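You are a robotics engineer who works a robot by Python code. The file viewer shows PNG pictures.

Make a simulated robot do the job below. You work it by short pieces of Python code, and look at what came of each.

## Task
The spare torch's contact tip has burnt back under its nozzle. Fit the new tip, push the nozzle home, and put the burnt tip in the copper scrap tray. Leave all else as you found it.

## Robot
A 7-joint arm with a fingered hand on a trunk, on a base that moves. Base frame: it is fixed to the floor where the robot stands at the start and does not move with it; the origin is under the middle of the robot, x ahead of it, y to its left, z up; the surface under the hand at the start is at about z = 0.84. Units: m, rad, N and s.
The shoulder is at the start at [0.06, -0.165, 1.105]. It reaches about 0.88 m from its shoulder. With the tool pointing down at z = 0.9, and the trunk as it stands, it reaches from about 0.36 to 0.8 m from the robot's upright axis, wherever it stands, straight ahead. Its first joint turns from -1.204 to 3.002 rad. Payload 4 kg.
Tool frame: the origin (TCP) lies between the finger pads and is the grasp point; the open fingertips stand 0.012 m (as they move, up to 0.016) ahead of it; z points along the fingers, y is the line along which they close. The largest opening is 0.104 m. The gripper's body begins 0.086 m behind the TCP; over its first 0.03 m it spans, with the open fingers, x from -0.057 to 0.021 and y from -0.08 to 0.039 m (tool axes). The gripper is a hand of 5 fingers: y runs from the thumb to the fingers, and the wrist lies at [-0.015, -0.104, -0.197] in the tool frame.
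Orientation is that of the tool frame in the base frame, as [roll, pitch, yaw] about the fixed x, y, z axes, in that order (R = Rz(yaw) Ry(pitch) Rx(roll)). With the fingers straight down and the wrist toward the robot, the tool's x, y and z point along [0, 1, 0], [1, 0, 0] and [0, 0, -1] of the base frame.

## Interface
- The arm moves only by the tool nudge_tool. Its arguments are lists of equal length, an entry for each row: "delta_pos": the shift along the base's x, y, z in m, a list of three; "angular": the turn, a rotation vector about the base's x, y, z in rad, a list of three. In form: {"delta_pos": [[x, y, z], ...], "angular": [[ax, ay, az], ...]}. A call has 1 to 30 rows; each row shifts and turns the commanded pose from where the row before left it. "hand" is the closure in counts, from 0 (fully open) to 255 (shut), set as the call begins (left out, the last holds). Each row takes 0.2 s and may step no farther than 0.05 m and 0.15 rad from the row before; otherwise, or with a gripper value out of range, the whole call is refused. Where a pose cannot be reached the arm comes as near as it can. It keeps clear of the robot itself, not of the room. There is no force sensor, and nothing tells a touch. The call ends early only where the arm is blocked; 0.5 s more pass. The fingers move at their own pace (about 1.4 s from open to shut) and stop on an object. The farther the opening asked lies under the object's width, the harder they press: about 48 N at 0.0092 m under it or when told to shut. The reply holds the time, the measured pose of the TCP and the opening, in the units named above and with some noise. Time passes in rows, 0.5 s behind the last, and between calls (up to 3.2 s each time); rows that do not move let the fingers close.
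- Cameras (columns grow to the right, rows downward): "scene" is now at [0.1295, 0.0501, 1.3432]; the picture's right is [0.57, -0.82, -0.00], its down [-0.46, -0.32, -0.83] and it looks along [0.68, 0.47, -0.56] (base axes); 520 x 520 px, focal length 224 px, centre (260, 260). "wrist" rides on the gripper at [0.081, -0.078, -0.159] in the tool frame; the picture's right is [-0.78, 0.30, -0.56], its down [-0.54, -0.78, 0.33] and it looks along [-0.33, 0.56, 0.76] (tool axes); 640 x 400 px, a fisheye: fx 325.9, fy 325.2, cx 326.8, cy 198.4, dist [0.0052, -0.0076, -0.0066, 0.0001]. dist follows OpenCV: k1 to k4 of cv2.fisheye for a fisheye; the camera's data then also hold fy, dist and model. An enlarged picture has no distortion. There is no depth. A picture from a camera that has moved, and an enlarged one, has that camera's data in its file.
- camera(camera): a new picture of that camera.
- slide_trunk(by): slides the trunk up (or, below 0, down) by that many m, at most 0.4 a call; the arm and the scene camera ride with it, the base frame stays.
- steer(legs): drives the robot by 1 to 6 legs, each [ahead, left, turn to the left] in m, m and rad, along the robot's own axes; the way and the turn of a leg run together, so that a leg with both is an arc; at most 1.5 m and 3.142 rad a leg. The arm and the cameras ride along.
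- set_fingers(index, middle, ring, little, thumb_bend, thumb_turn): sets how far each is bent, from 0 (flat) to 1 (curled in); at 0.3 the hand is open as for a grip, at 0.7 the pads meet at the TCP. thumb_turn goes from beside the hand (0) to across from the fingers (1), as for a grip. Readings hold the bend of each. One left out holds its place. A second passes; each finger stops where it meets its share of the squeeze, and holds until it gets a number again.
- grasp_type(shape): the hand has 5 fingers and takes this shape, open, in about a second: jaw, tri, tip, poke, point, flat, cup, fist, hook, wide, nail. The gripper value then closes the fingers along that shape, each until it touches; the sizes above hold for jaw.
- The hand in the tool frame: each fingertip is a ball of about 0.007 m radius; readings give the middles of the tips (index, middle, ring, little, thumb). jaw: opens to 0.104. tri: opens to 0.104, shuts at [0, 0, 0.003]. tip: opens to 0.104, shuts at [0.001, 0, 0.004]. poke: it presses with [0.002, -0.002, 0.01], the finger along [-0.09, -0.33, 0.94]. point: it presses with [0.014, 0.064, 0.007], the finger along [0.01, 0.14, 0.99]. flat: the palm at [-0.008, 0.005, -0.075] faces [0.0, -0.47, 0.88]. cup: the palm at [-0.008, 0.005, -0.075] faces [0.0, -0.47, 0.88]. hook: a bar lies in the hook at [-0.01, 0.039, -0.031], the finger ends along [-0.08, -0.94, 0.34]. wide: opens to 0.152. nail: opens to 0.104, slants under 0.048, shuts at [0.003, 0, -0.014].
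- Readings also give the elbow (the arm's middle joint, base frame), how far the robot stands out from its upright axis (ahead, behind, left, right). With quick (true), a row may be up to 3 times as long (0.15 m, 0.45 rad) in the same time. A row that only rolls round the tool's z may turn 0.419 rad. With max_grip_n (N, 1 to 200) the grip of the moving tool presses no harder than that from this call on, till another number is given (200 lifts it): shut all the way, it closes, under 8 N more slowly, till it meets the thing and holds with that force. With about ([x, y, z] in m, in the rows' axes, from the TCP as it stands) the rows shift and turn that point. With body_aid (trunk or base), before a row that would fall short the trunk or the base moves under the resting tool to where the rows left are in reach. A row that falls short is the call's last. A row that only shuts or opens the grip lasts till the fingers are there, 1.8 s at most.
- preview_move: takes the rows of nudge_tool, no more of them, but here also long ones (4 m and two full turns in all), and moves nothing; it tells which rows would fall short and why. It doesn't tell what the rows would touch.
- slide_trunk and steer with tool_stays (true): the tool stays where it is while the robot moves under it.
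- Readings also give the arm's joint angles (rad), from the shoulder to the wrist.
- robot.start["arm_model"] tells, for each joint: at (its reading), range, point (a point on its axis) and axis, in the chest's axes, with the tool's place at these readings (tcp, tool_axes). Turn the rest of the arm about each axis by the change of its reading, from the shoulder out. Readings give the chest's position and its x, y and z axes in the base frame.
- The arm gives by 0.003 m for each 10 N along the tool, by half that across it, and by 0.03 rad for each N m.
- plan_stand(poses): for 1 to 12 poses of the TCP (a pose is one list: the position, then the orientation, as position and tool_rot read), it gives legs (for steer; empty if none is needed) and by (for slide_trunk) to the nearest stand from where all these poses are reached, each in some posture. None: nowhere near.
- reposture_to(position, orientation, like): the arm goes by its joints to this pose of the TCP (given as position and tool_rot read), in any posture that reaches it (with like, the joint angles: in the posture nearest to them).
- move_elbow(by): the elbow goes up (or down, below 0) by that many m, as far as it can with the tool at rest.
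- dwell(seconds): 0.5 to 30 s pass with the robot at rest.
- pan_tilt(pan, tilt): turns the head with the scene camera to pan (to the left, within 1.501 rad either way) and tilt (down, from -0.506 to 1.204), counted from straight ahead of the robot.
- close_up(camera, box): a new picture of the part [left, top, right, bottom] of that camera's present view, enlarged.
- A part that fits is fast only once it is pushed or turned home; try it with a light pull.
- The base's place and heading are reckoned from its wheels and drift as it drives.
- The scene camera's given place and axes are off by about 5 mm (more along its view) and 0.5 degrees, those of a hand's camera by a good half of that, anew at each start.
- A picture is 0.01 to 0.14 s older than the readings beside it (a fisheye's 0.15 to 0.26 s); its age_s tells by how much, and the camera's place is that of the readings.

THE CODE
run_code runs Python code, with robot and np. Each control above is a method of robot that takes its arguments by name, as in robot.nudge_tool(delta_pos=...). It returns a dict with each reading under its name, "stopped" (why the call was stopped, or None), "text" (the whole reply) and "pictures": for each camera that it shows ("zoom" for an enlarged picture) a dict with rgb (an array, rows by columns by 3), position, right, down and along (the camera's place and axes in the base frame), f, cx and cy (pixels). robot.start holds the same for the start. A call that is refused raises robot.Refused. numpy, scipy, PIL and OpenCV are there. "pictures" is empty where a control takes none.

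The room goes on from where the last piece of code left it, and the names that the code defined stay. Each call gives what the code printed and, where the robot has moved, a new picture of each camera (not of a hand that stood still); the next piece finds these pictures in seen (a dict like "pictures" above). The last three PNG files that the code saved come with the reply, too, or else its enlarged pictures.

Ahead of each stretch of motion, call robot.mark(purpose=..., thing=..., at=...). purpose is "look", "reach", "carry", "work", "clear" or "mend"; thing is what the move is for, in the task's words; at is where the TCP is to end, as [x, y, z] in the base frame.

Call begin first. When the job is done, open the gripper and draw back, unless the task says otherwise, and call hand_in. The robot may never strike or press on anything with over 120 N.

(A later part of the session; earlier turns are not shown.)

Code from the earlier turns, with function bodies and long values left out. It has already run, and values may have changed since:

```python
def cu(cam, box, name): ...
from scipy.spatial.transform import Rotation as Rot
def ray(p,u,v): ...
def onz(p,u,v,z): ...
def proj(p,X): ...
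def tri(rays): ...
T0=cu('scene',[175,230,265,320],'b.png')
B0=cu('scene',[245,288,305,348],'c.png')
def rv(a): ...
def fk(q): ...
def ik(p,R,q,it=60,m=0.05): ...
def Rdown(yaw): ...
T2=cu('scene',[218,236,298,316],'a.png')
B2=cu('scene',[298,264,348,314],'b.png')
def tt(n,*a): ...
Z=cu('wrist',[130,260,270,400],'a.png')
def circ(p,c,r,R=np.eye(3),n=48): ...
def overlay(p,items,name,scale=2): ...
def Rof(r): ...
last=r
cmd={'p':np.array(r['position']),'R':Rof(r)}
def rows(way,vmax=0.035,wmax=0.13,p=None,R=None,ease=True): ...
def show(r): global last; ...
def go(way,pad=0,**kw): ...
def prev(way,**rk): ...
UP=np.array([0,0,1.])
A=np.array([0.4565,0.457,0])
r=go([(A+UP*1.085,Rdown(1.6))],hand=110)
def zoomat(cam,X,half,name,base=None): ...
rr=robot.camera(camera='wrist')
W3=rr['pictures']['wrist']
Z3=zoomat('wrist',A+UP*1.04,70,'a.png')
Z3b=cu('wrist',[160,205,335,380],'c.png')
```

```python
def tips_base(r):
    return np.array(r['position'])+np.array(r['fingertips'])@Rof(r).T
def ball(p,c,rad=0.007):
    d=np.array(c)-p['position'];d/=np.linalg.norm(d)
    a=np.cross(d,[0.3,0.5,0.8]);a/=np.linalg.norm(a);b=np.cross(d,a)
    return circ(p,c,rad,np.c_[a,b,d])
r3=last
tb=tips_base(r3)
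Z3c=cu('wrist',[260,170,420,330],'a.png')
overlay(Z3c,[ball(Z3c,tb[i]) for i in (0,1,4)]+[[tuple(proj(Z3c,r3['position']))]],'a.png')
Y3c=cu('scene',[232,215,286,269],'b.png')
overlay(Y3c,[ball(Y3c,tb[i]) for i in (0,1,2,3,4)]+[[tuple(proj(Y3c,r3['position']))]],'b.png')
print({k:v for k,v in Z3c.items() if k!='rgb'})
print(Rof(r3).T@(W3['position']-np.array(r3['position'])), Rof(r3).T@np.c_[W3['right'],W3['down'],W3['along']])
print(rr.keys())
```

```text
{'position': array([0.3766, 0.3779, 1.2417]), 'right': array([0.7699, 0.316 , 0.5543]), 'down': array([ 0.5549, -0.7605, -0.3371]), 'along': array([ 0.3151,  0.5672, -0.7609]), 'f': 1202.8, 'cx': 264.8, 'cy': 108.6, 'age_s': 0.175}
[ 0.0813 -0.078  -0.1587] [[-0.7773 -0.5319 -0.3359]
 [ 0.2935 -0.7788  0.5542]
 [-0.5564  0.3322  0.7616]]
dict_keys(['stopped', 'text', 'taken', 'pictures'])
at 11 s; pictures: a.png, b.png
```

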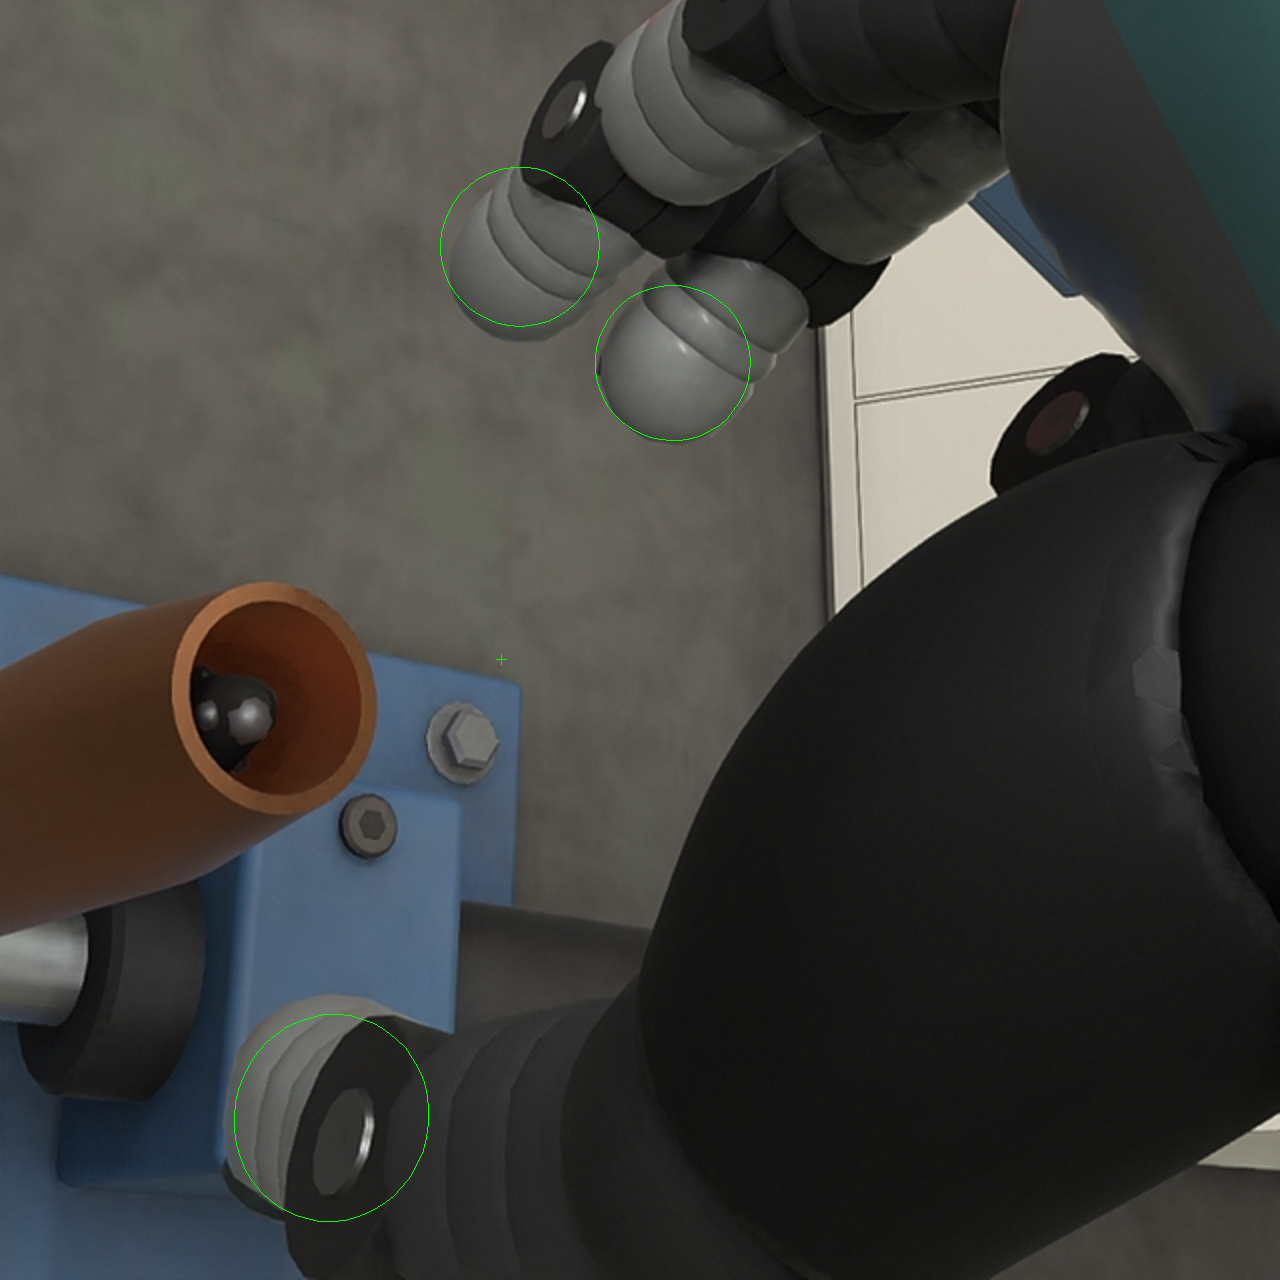

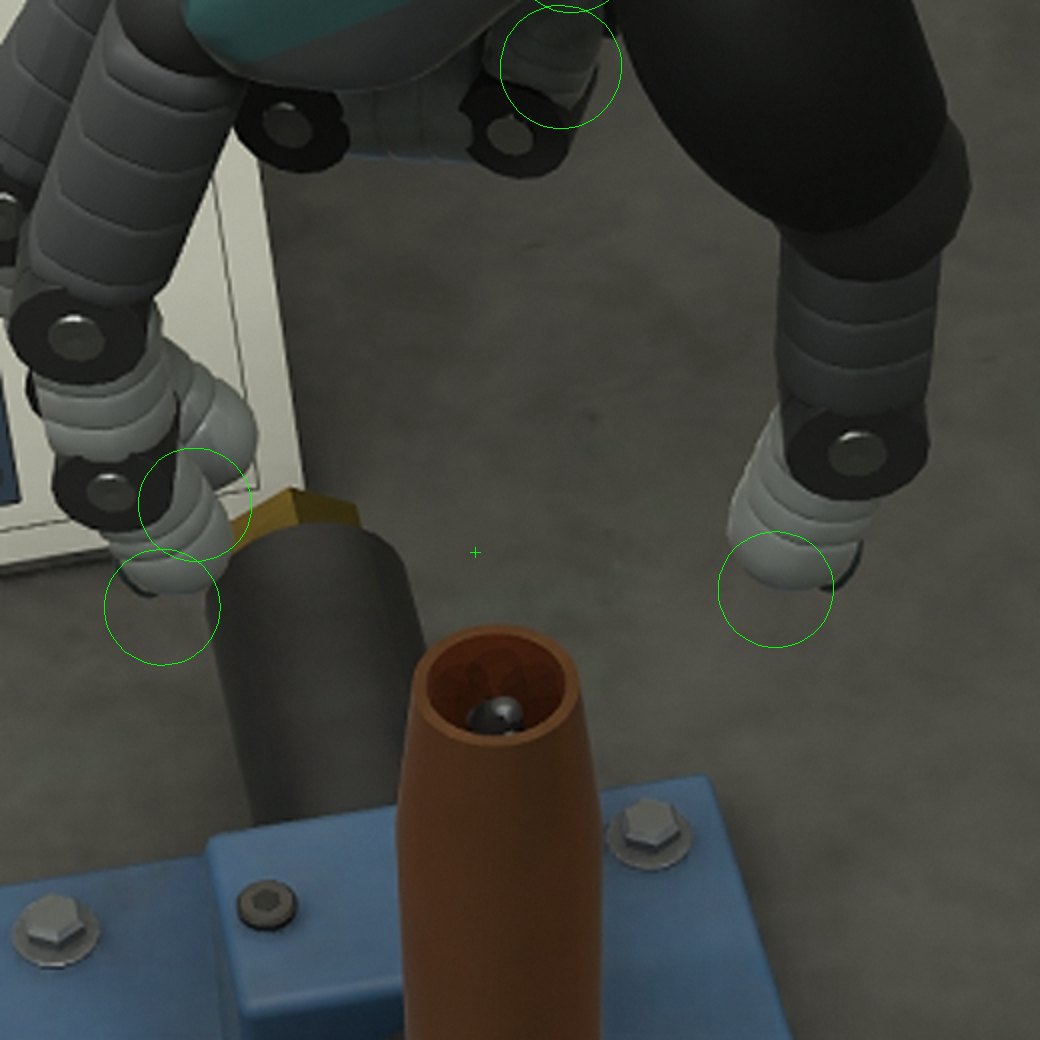

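```python
from scipy.optimize import least_squares
# obs: (name, picture, cam type, stand, u, v, sigma_px)
OBS=[]
def ob(p,cam,stand,sig=1.5,**pts):
    for n,(u,v) in pts.items(): OBS.append((n,p,cam,stand,u,v,sig))
ob(T0,'s',0,noz=(161.5,75),bfl=(92,430),bfr=(289,473),bbr=(405,257),scl=(239,208),scr=(312,220.5))
ob(B0,'s',0,tip=(269.5,162),k1=(125,272),k2=(378,324),k3=(403,207),k4=(165,160))
ob(T2,'s',1,noz=(261.5,95),bfl=(164,469),bfr=(398,425),bbr=(313,142),bbl=(111,174),scl=(183,168))
ob(B2,'s',1,tip=(287.5,175),k1=(165,337),k2=(424,287),k3=(354,153),k4=(108,199))
ob(Y3c,'s',1,noz=(248,342.5),bbl=(27,457.5),bbr=(326,410),scl=(133,450.5))
ob(Z,'w',1,bfl=(124,577),bbr=(570,216),bbl=(375,129),scl=(409.5,274),scr=(502.5,312))
ob(Z3,'w',1,noz=(344,247.5),bbl=(454,269),scl=(399,317))
ob(Z3b,'w',1,noz=(507.5,170),bfl=(206,111),bfr=(136,414),bbl=(586,185),bbr=(574,434),scl=(547,219))
ob(Z3c,'w',1,noz=(137,349),bbl=(236,369.5),scl=(186,412))
KNOWN={'i3':tb[0],'m3':tb[1],'t3':tb[4]}
ob(Z3c,'w',1,sig=4,i3=(263,131),m3=(338,183),t3=(163,552))
ob(Y3c,'s',1,sig=4,i3=(87,269),m3=(101,216),t3=(393,265))
CAL={'s':np.zeros(6),'w':np.zeros(6)}
def corr(p,cam,cal=None,drift=None):
    c=(cal or CAL)[cam]
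    M=np.c_[p['right'],p['down'],p['along']]
    U,_,Vt=np.linalg.svd(M);M=U@Vt
    pos=p['position']+M@c[:3];M=M@rv(c[3:])
    if drift is not None:
        Rz=rv(np.array([0,0,drift[2]]));pos=Rz@pos+np.array([drift[0],drift[1],0]);M=Rz@M
    q=dict(p);q.update(position=pos,right=M[:,0],down=M[:,1],along=M[:,2]);return q
PTS={}
def BA(verbose=True):
    names=sorted({o[0] for o in OBS}-set(KNOWN))
    X0=[]
    for n in names:
        X0.append(PTS[n] if n in PTS else tri([ray(o[1],o[4],o[5]) for o in OBS if o[0]==n])[0])
    pics={}
    for o in OBS: pics.setdefault(id(o[1]),(len(pics),o[1],o[2],o[3]))
    npic=len(pics)
    def res(x,detail=False):
        cal={'s':x[:6],'w':x[6:12]};dr=x[12:15]
        P=dict(zip(names,x[15:].reshape(-1,3)));P.update(KNOWN)
        cp={k:corr(v[1],v[2],cal,dr if v[3]==0 else None) for k,v in pics.items()}
        out=[]
        for n,p,cam,st,u,v,s in OBS:
            q=cp[id(p)];d=np.linalg.norm(P[n]-q['position'])
            sg=np.hypot(s,0.0003*q['f']/d)
            e=(proj(q,P[n])-[u,v]);out+=list(e/sg)
            if detail and np.abs(e/sg).max()>1.5: print('  big',n,cam,e)
        out+=list(x[:3]/0.005)+list(x[3:6]/0.007)+list(x[6:9]/0.002)+list(x[9:12]/0.004)+list(dr/[0.005,0.005,0.008])
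        return np.array(out)
    s=least_squares(res,np.r_[CAL['s'],CAL['w'],np.zeros(3),np.ravel(X0)],x_scale=0.001)
    x=s.x;CAL['s']=x[:6];CAL['w']=x[6:12]
    PTS.update(dict(zip(names,x[15:].reshape(-1,3))))
    C=np.sqrt(np.diag(np.linalg.inv(s.jac.T@s.jac)))
    res(x,True)
    print('cost',s.cost,CAL,x[12:15])
    if verbose:
        for i,n in enumerate(names): print(n,PTS[n],C[15+3*i:18+3*i])
BA()
```

```text
big t3 w [ 6.8181 -1.4619]
cost 14.736671998808943 {'s': array([-0.0016,  0.0031,  0.0042, -0.0089,  0.0002,  0.0021]), 'w': array([ 0.0008, -0.0013, -0.0047, -0.0033, -0.0048,  0.0016])} [0.0004 0.0071 0.0003]
bbl [0.5653 0.5556 0.8562] [0.0008 0.001  0.0021]
bbr [0.6023 0.4528 0.8558] [0.0009 0.0006 0.0023]
bfl [0.397  0.4959 0.8581] [0.0007 0.0009 0.0019]
bfr [0.4338 0.394  0.8567] [0.0008 0.0006 0.0022]
k1 [0.4587 0.2923 0.8675] [0.0012 0.0009 0.0024]
k2 [0.4842 0.2177 0.8695] [0.0014 0.0012 0.0026]
k3 [0.531 0.234 0.868] [0.0014 0.0012 0.0026]
k4 [0.5048 0.3083 0.8675] [0.0013 0.0009 0.0024]
noz [0.4485 0.4574 1.0547] [0.0007 0.0006 0.0012]
scl [0.5254 0.507  0.9156] [0.0006 0.0006 0.0016]
scr [0.5402 0.4653 0.9162] [0.0007 0.0008 0.0019]
tip [0.4947 0.2633 0.9022] [0.0013 0.001  0.0023]
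at 11 s; pictures: none, as the robot has not moved
```

```python
A=np.array([0.4485,0.4574,0])
off=np.array(last['position'])-cmd['p']
r=go([(A+UP*1.068-off,Rdown(1.6)),(A+UP*1.018-off,Rdown(1.6))],vmax=0.018)
r4=r;tb=tips_base(r)
Z4=cu('wrist',[260,170,420,330],'a.png');q=corr(Z4,'w')
overlay(q,[ball(q,tb[i]) for i in (0,1,4)]+[circ(q,A+UP*1.0547,0.0105),circ(q,A+UP*1.018,0.0135)],'a.png')
Y4=cu('scene',[232,232,286,286],'b.png');q=corr(Y4,'s')
overlay(q,[ball(q,tb[i]) for i in (0,1,2,3,4)]+[circ(q,A+UP*1.0547,0.0105),circ(q,A+UP*1.018,0.0135)],'b.png')
```

```text
t 11.9 stop None pos [0.4485 0.4569 1.0203] err [-0.0018  0.0015  0.0003] yaw 1.602 rerr [0.0035 0.0041 0.0024] w 0.0579
  q [0.846, 0.742, -0.649, 1.911, 1.422, -1.464, -0.389] elbow [0.3326, 0.0997, 1.0798] bend [0.47, 0.48, 0.95, 0.96, 0.49, 1.0]
at 12 s; pictures: scene, wrist, a.png, b.png
```

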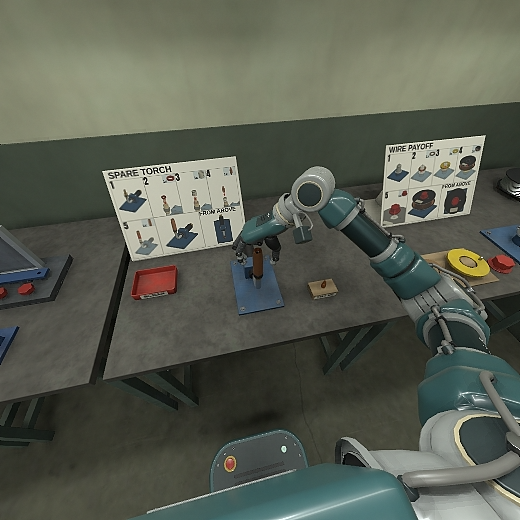

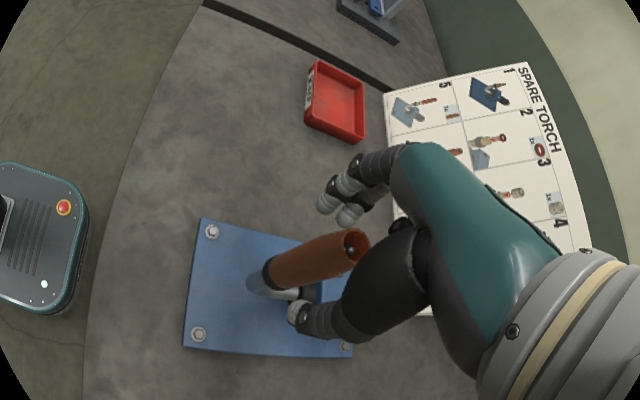

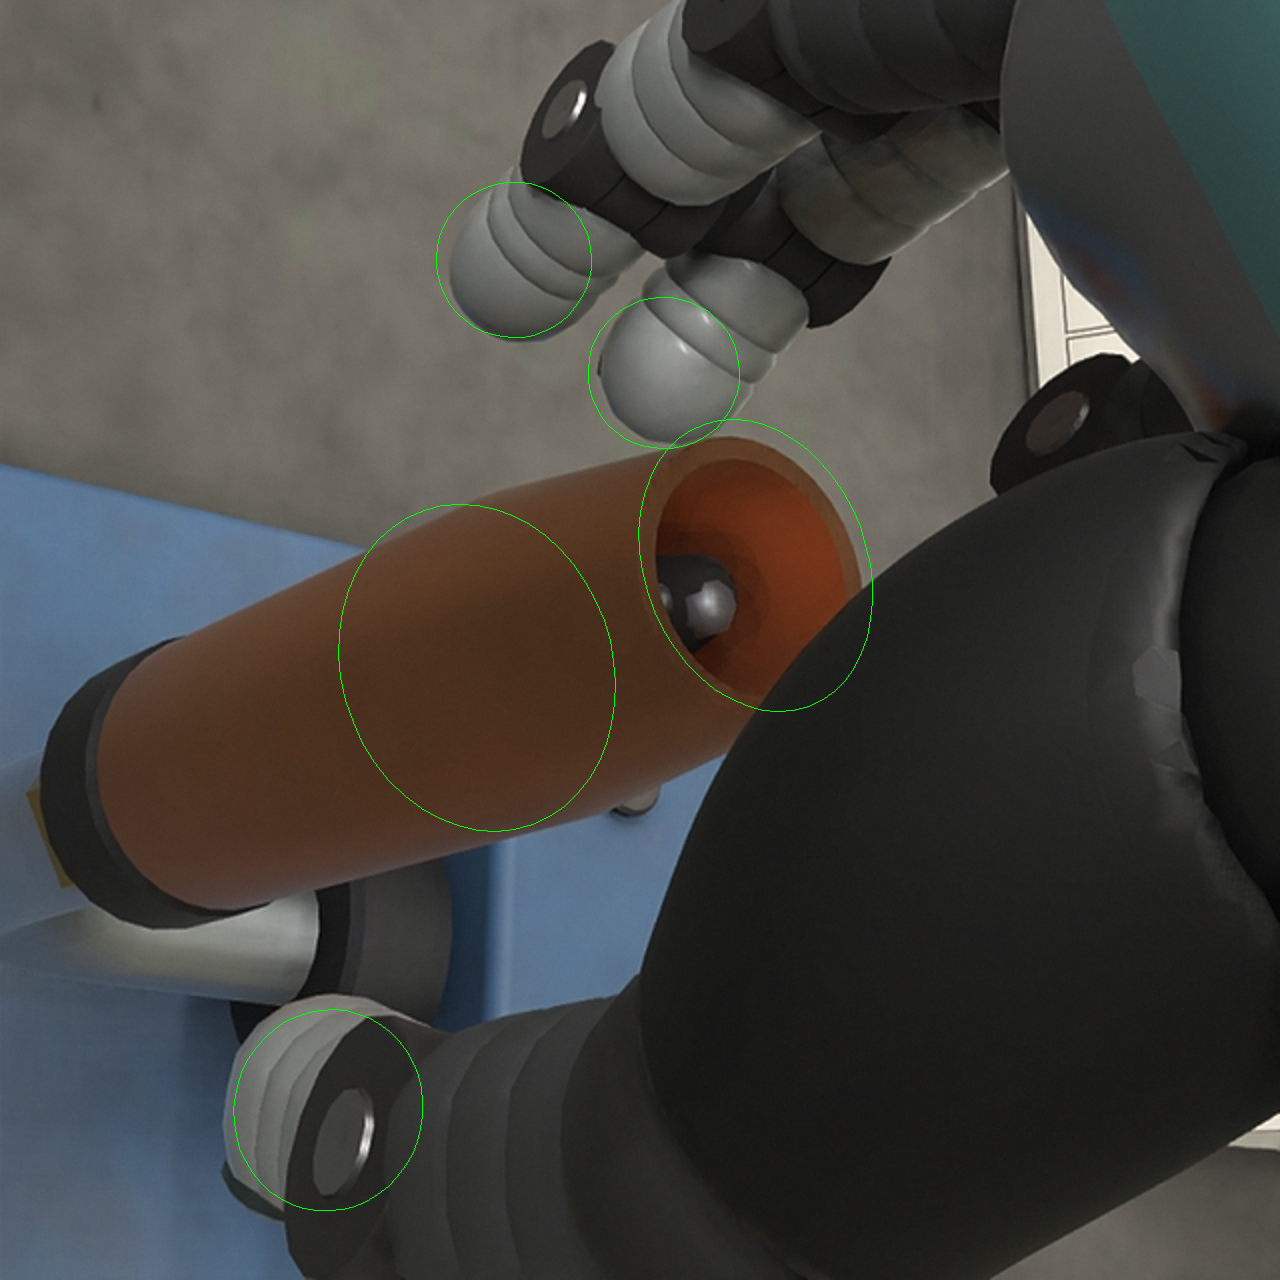

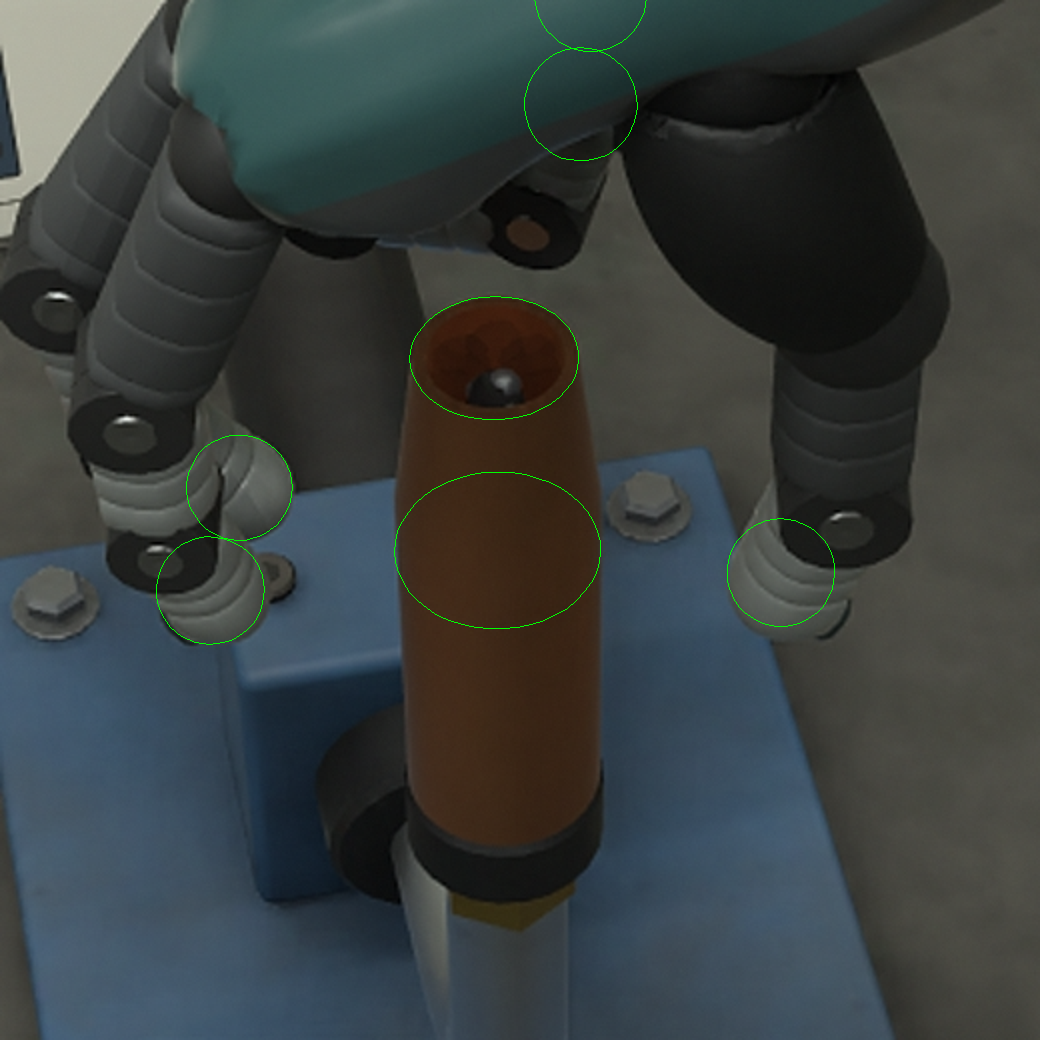

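```python
def sync():
    cmd['p']=np.array(last['position'],float);cmd['R']=Rof(last)
def grip(h,n=1,**kw):
    r=robot.nudge_tool(delta_pos=[[0,0,0]]*n,angular=[[0,0,0]]*n,hand=h,**kw);show(r);print('  tips',r['fingertips']);return r
sync()
REF_s=cu('scene',[240,255,280,295],'c.png')
REF_w=cu('wrist',[235,235,315,315],'c.png')
r=grip(255)
def look(items=lambda q:[],X=None,wh=80,sh=27,tips=True,scale=2):
    tb=tips_base(last);X=np.array(last['position']) if X is None else X
    out=[]
    for cam,h,nm in (('wrist',wh,'a.png'),('scene',sh,'b.png')):
        p=zoomat(cam,X,h,nm);q=corr(p,cam[0])
        overlay(q,([ball(q,tb[i]) for i in (0,1,4)] if tips else [])+items(q),nm,scale)
        out.append(p)
    return out
Z5,Y5=look(X=A+UP*1.01,tips=False)
```

```text
t 14.2 stop None pos [0.4481 0.4572 1.0198] err [-0.0004  0.0003 -0.0005] yaw 1.599 rerr [ 0.002   0.0011 -0.003 ] w 0.0133
  q [0.843, 0.742, -0.648, 1.915, 1.422, -1.463, -0.386] elbow [0.3343, 0.0992, 1.0747] bend [0.66, 0.63, 0.98, 0.99, 0.62, 1.0]
  tips [[0.0098, 0.0121, 0.0037], [-0.0073, 0.0159, 0.0039], [-0.0252, -0.0073, -0.0606], [-0.0361, -0.0081, -0.0654], [-0.0023, -0.017, 0.002]]
at 14 s; pictures: scene, wrist, c.png, a.png, b.png
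```

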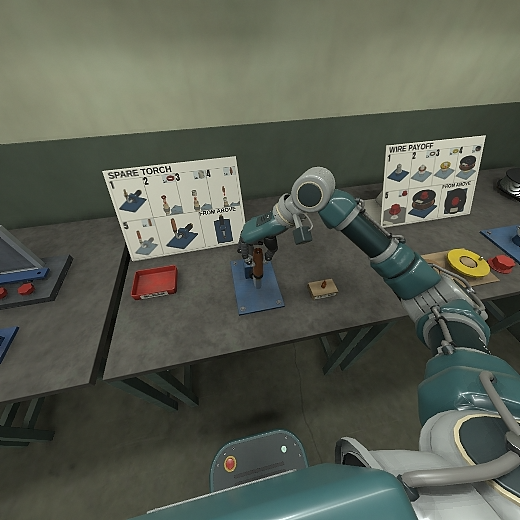

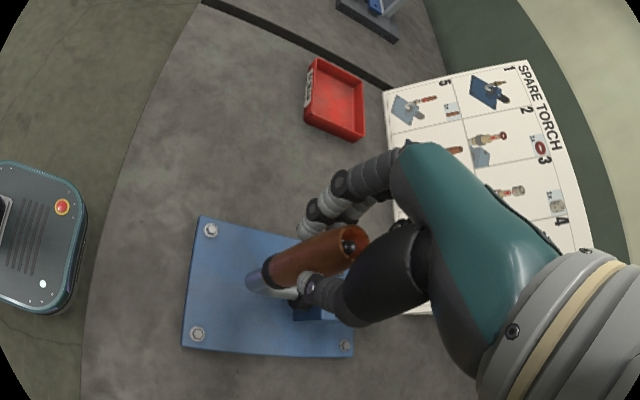

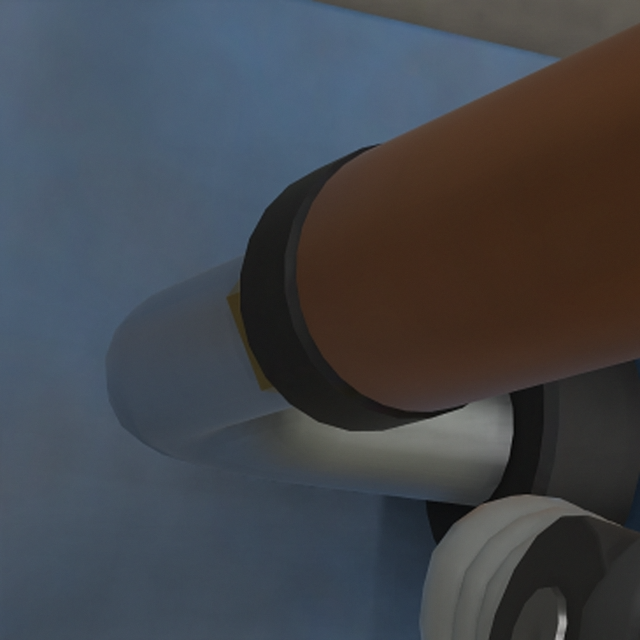

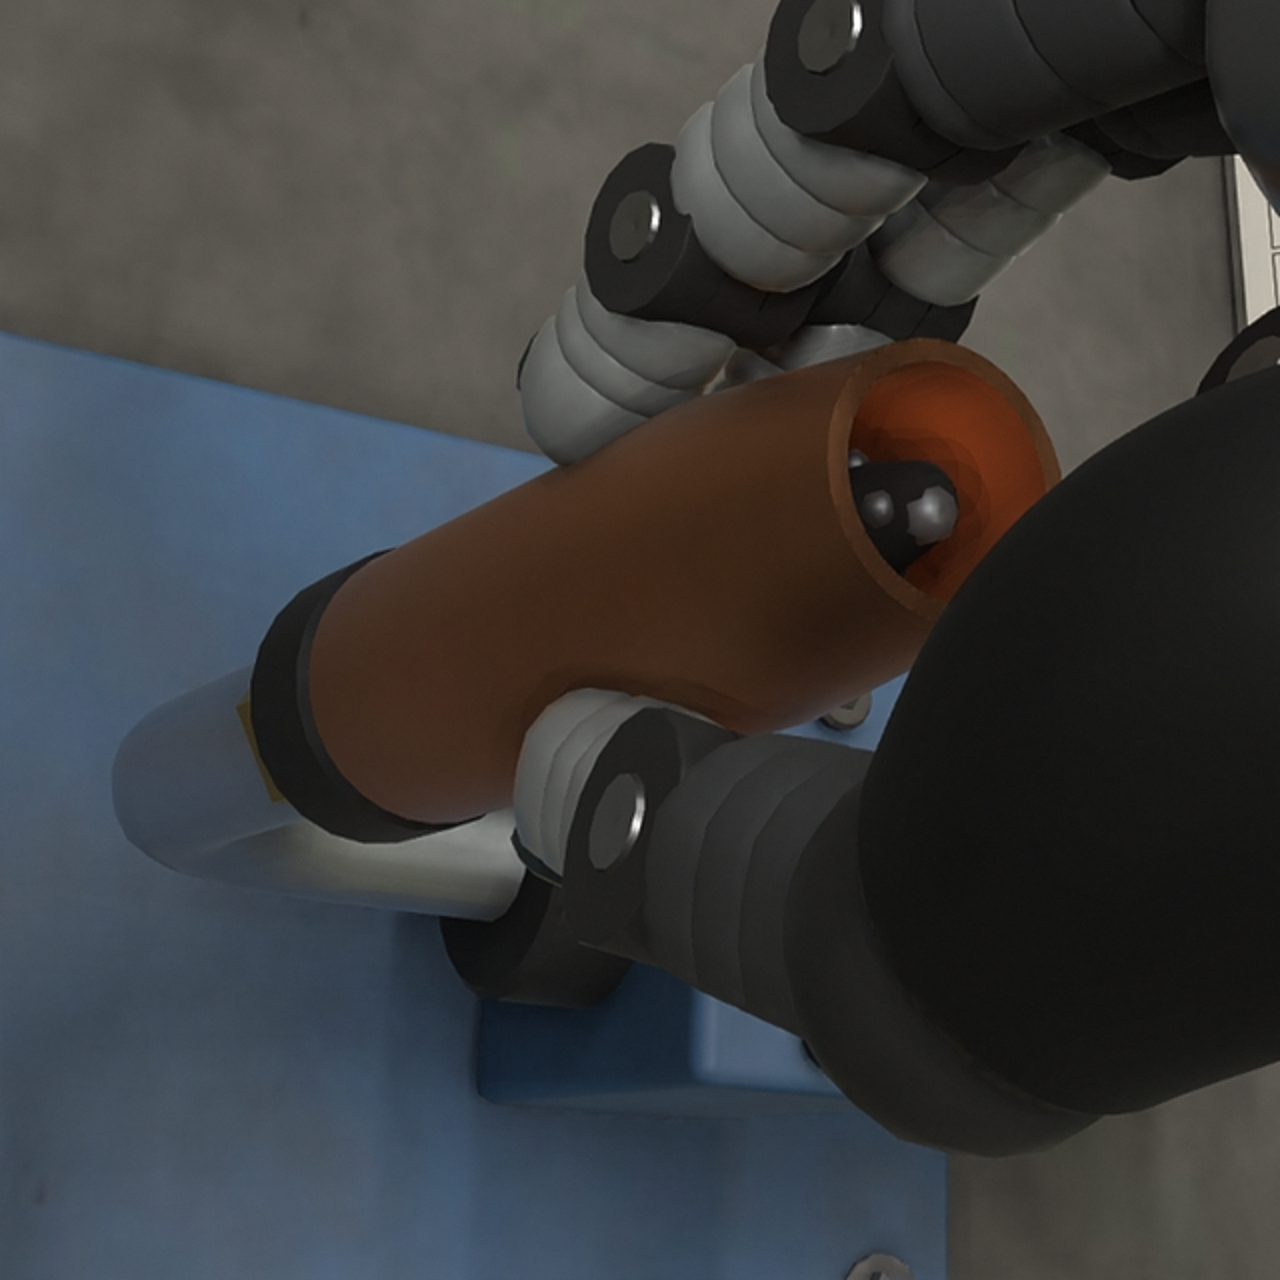

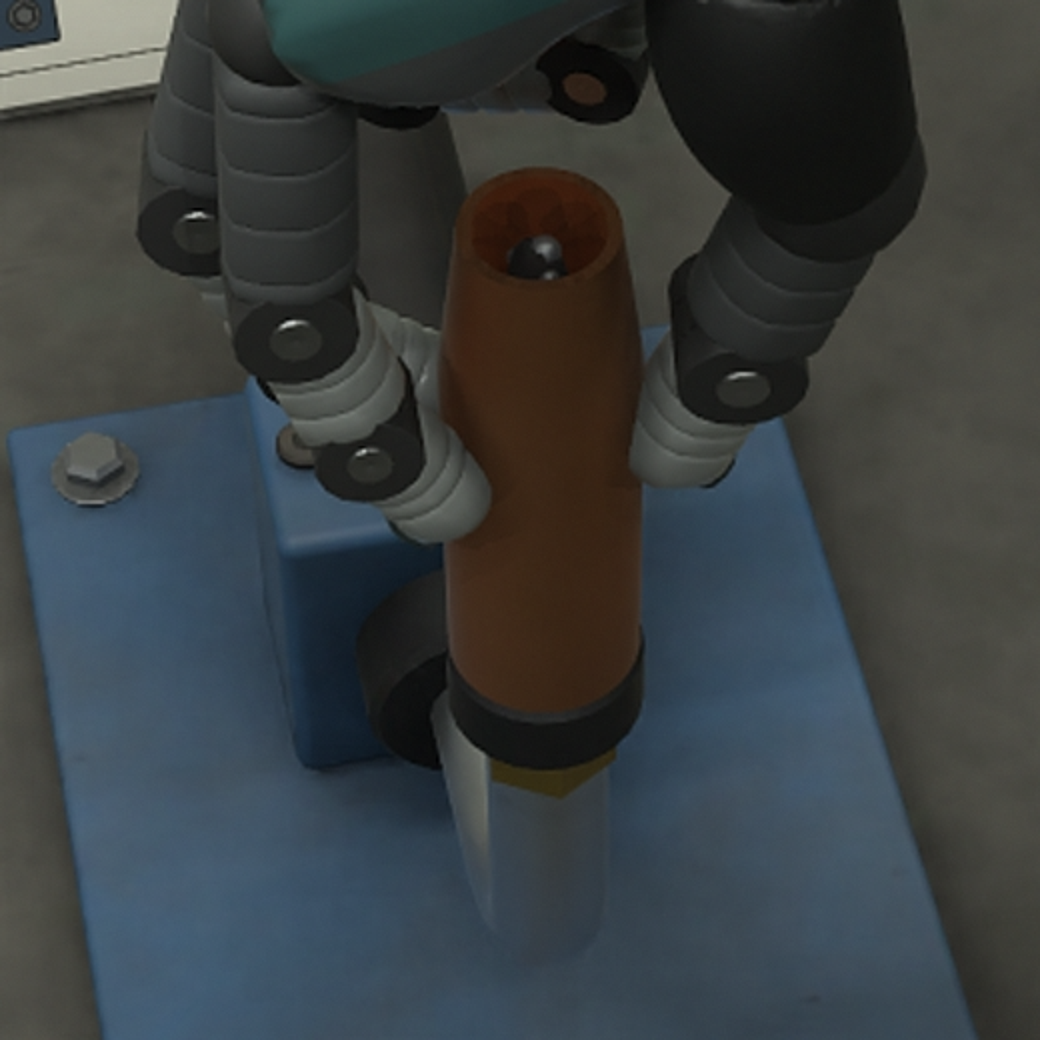

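```python
robot.mark(purpose='work',thing='nozzle',at=[0.4485,0.457,1.11])
r5=last
r=go([(cmd['p']+UP*0.02,cmd['R'])],vmax=0.004);print(r['fingertips'])
Z6,Y6=look(X=A+UP*1.01,tips=False)
```

```text
t 15.5 stop None pos [0.4496 0.4571 1.0409] err [0.0011 0.0002 0.0006] yaw 1.601 rerr [ 0.0041 -0.0019 -0.001 ] w 0.0103
  q [0.89, 0.733, -0.637, 1.909, 1.447, -1.497, -0.367] elbow [0.3387, 0.106, 1.081] bend [0.64, 0.64, 1.0, 1.0, 0.62, 1.0]
[[0.0107, 0.0131, 0.0047], [-0.0095, 0.0149, 0.0038], [-0.025, -0.0041, -0.0657], [-0.037, -0.0052, -0.0709], [-0.0004, -0.015, 0.0025]]
at 16 s; pictures: scene, wrist, a.png, b.png
```

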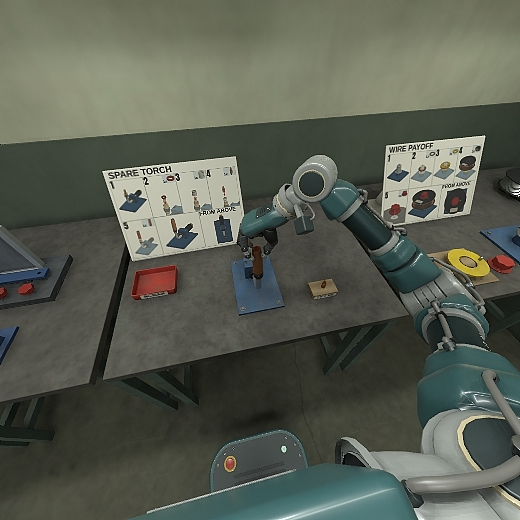

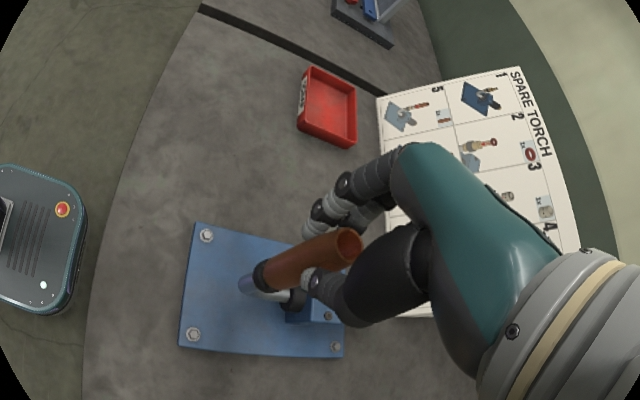

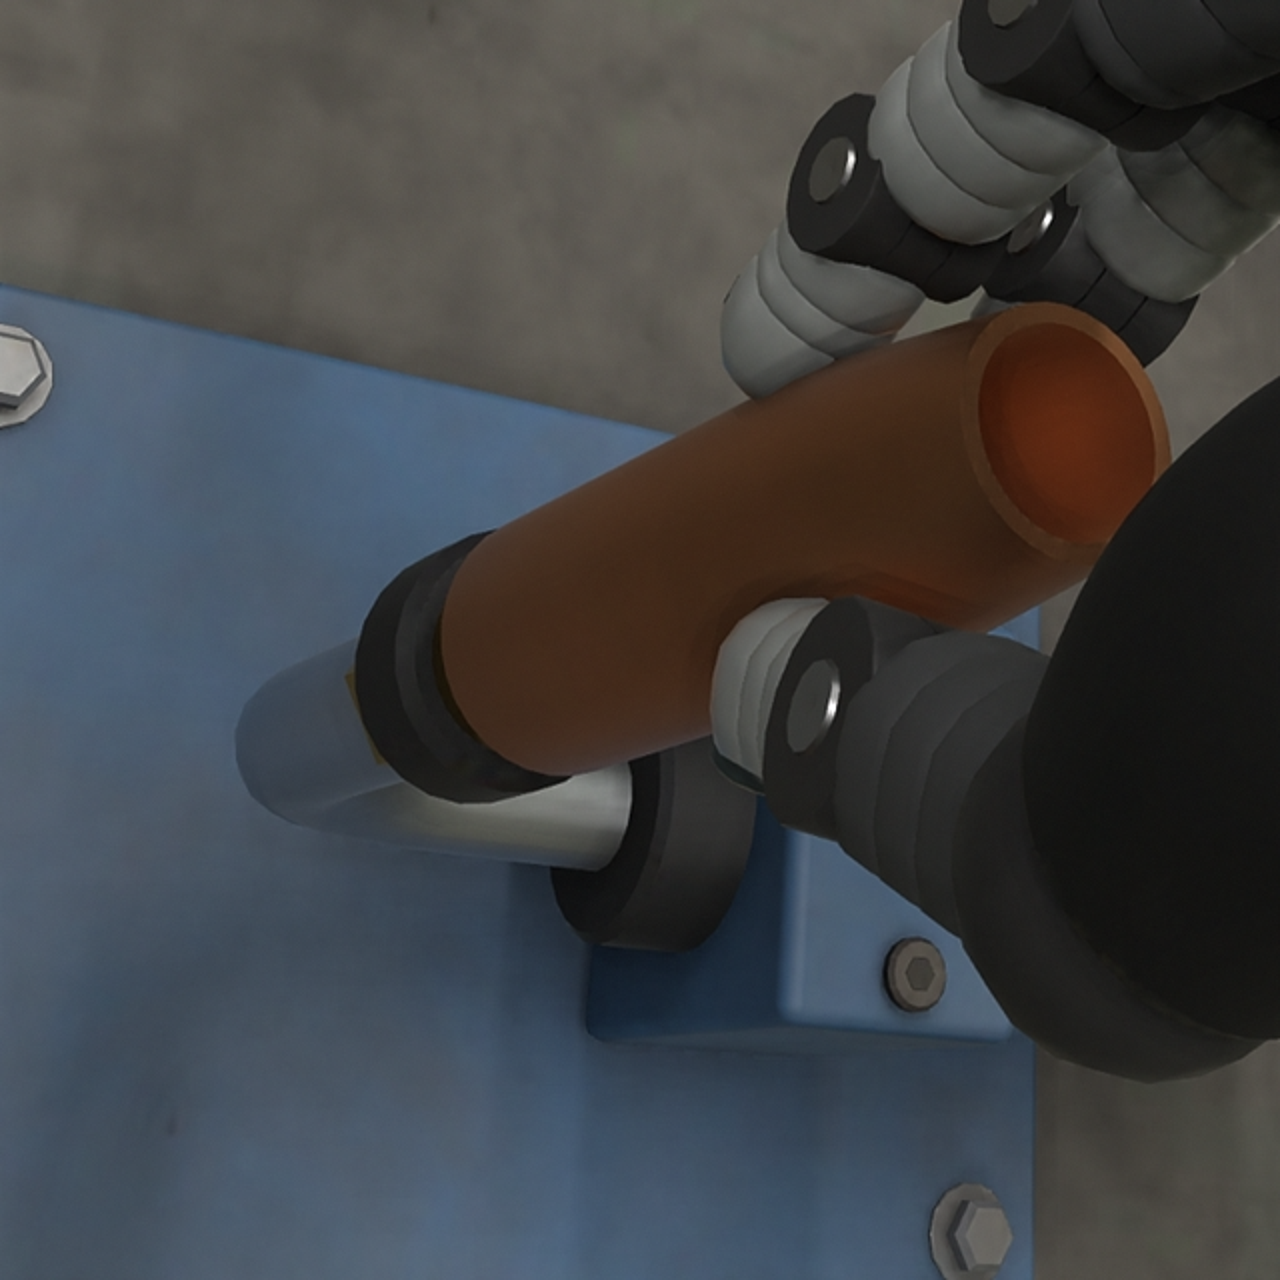

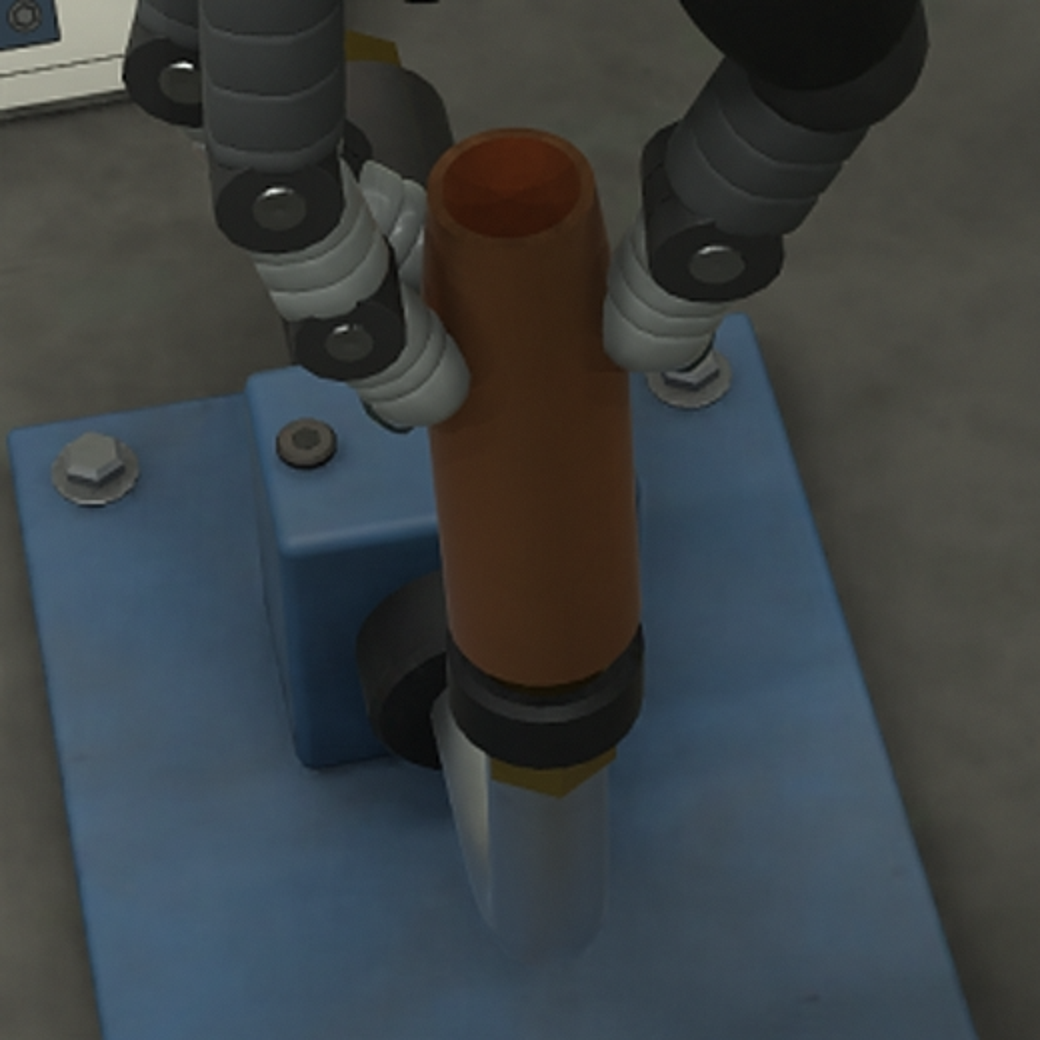

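```python
r=go([(cmd['p']+UP*0.008,cmd['R'])],vmax=0.003);print(r['fingertips'])
Z7,Y7=look(X=A+UP*1.02,tips=False)
```

```text
t 16.5 stop None pos [0.4484 0.4587 1.0491] err [-0.0001  0.0018  0.0008] yaw 1.601 rerr [ 0.0041 -0.0019 -0.001 ] w 0.0103
  q [0.906, 0.731, -0.634, 1.913, 1.456, -1.511, -0.354] elbow [0.34, 0.1051, 1.0861] bend [0.64, 0.64, 1.0, 1.0, 0.62, 1.0]
[[0.0115, 0.013, 0.0045], [-0.0095, 0.0149, 0.0038], [-0.025, -0.0041, -0.0657], [-0.037, -0.0052, -0.0709], [0.0004, -0.0148, 0.0019]]
at 17 s; pictures: scene, wrist, a.png, b.png
```

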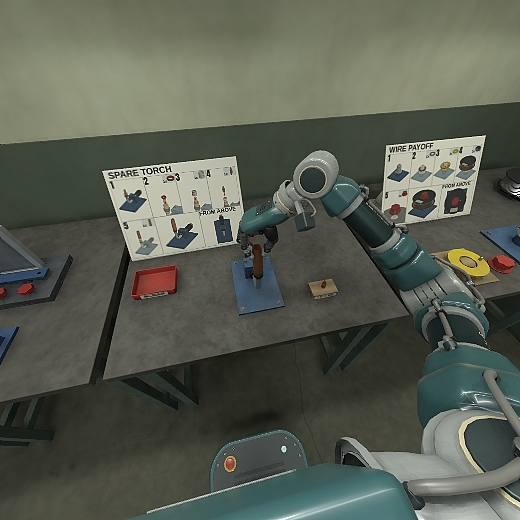

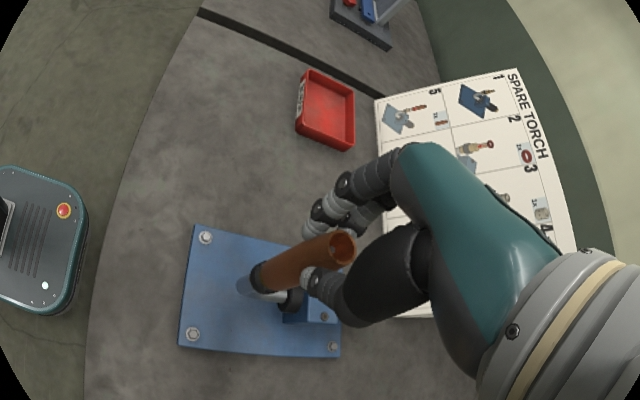

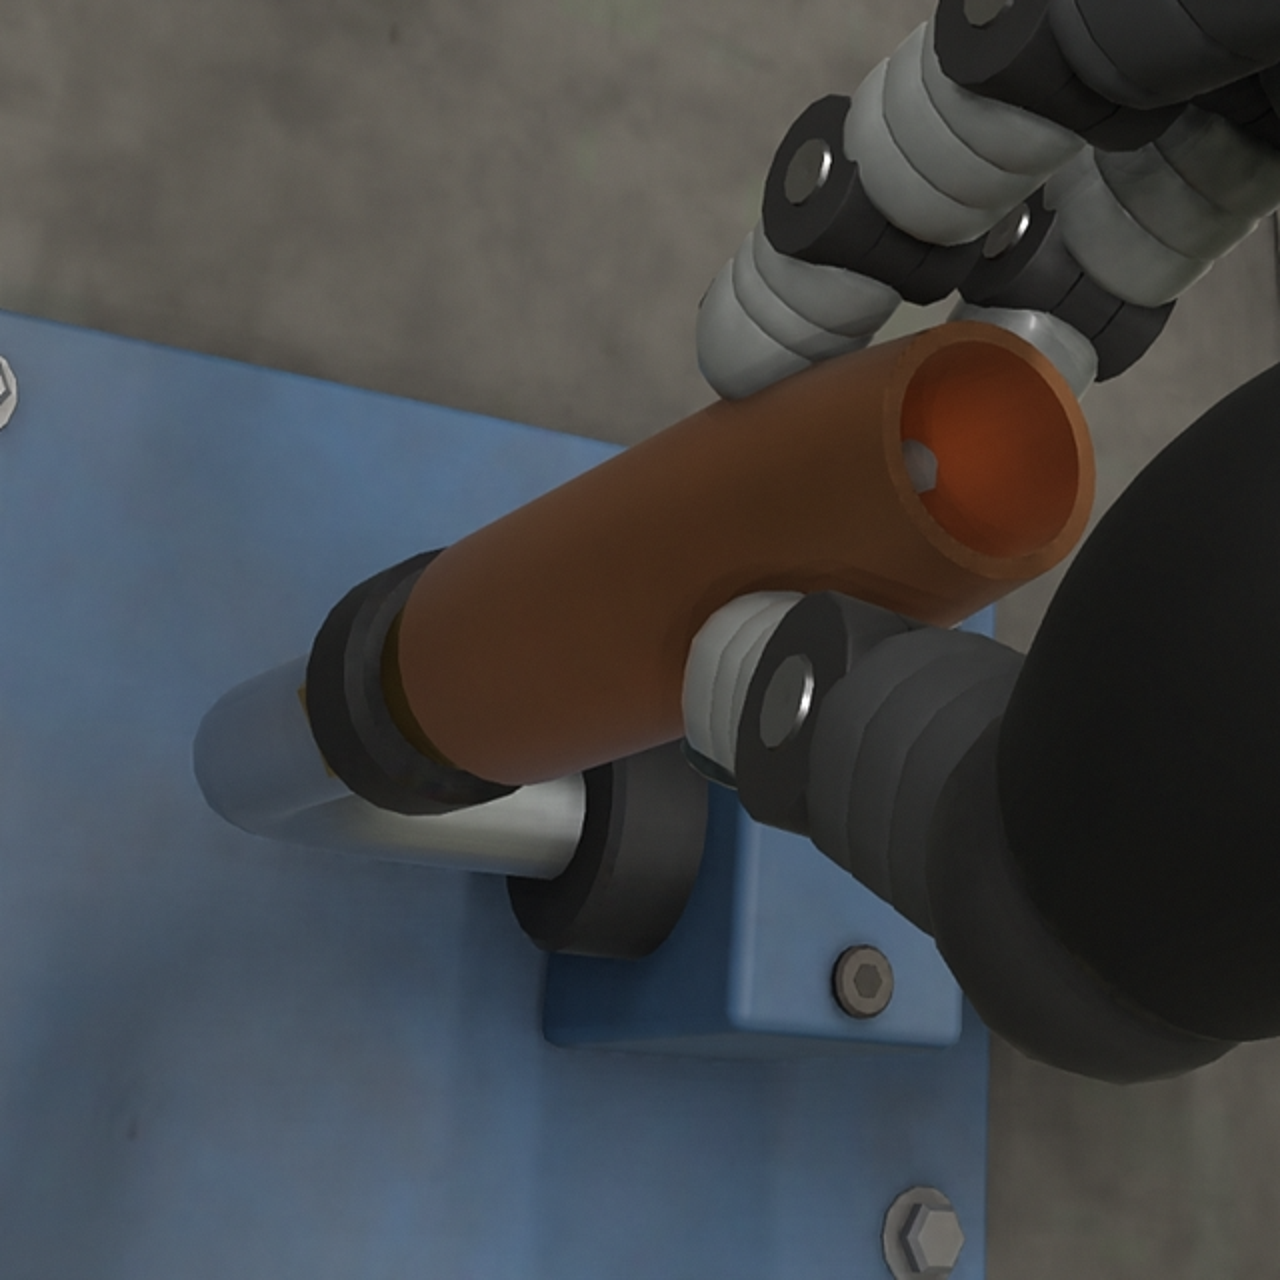

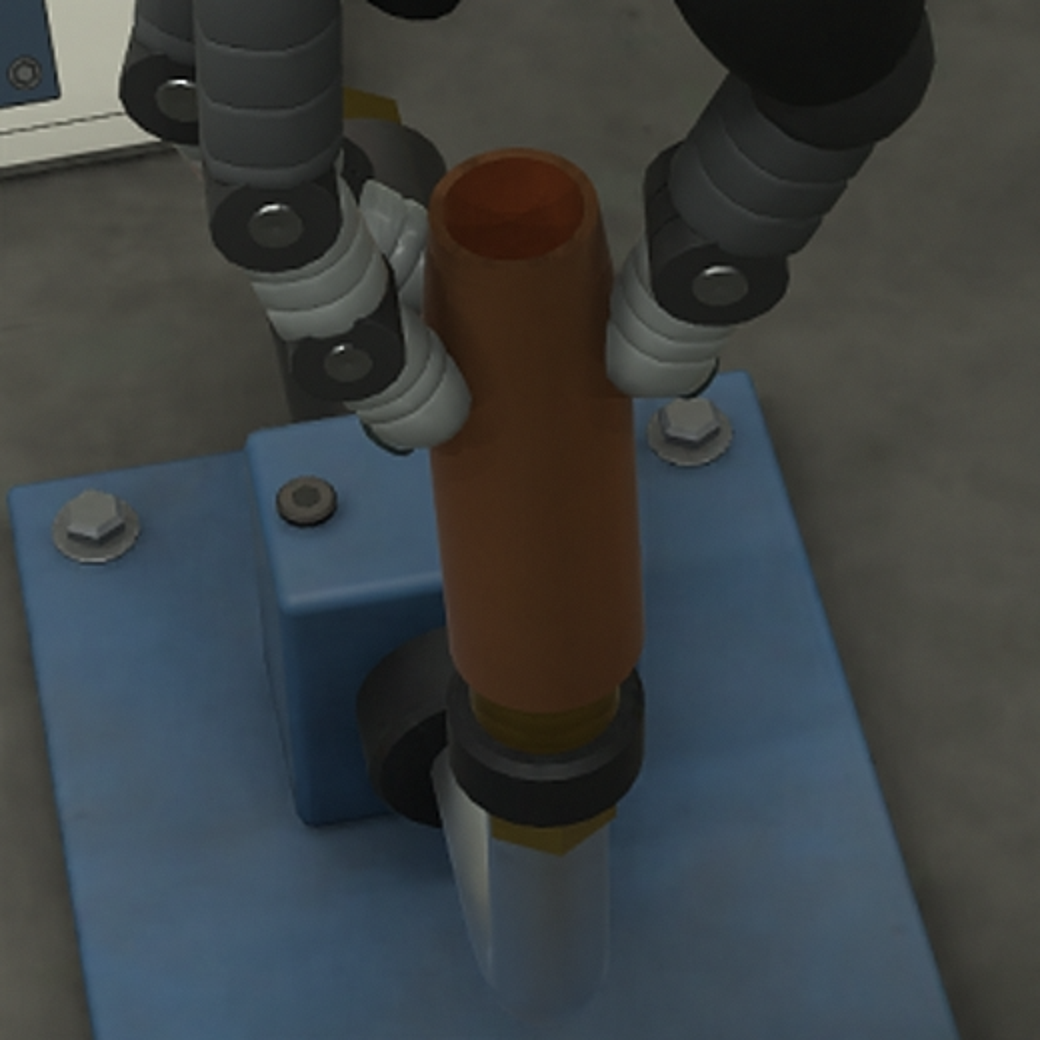

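```python
Z8,Y8=look(lambda q:[circ(q,A+UP*z,r_) for z,r_ in [(1.0707,0.010),(0.986,0.013),(0.970,0.0145)]],X=A+UP*1.02,tips=False)
print(Z8['age_s'],Z8['position'],Z7['position'],Z6['position'])
```

```text
0.178 [0.3701 0.3754 1.2084] [0.3701 0.3754 1.2084] [0.3715 0.3761 1.2   ]
at 17 s; pictures: a.png, b.png
```

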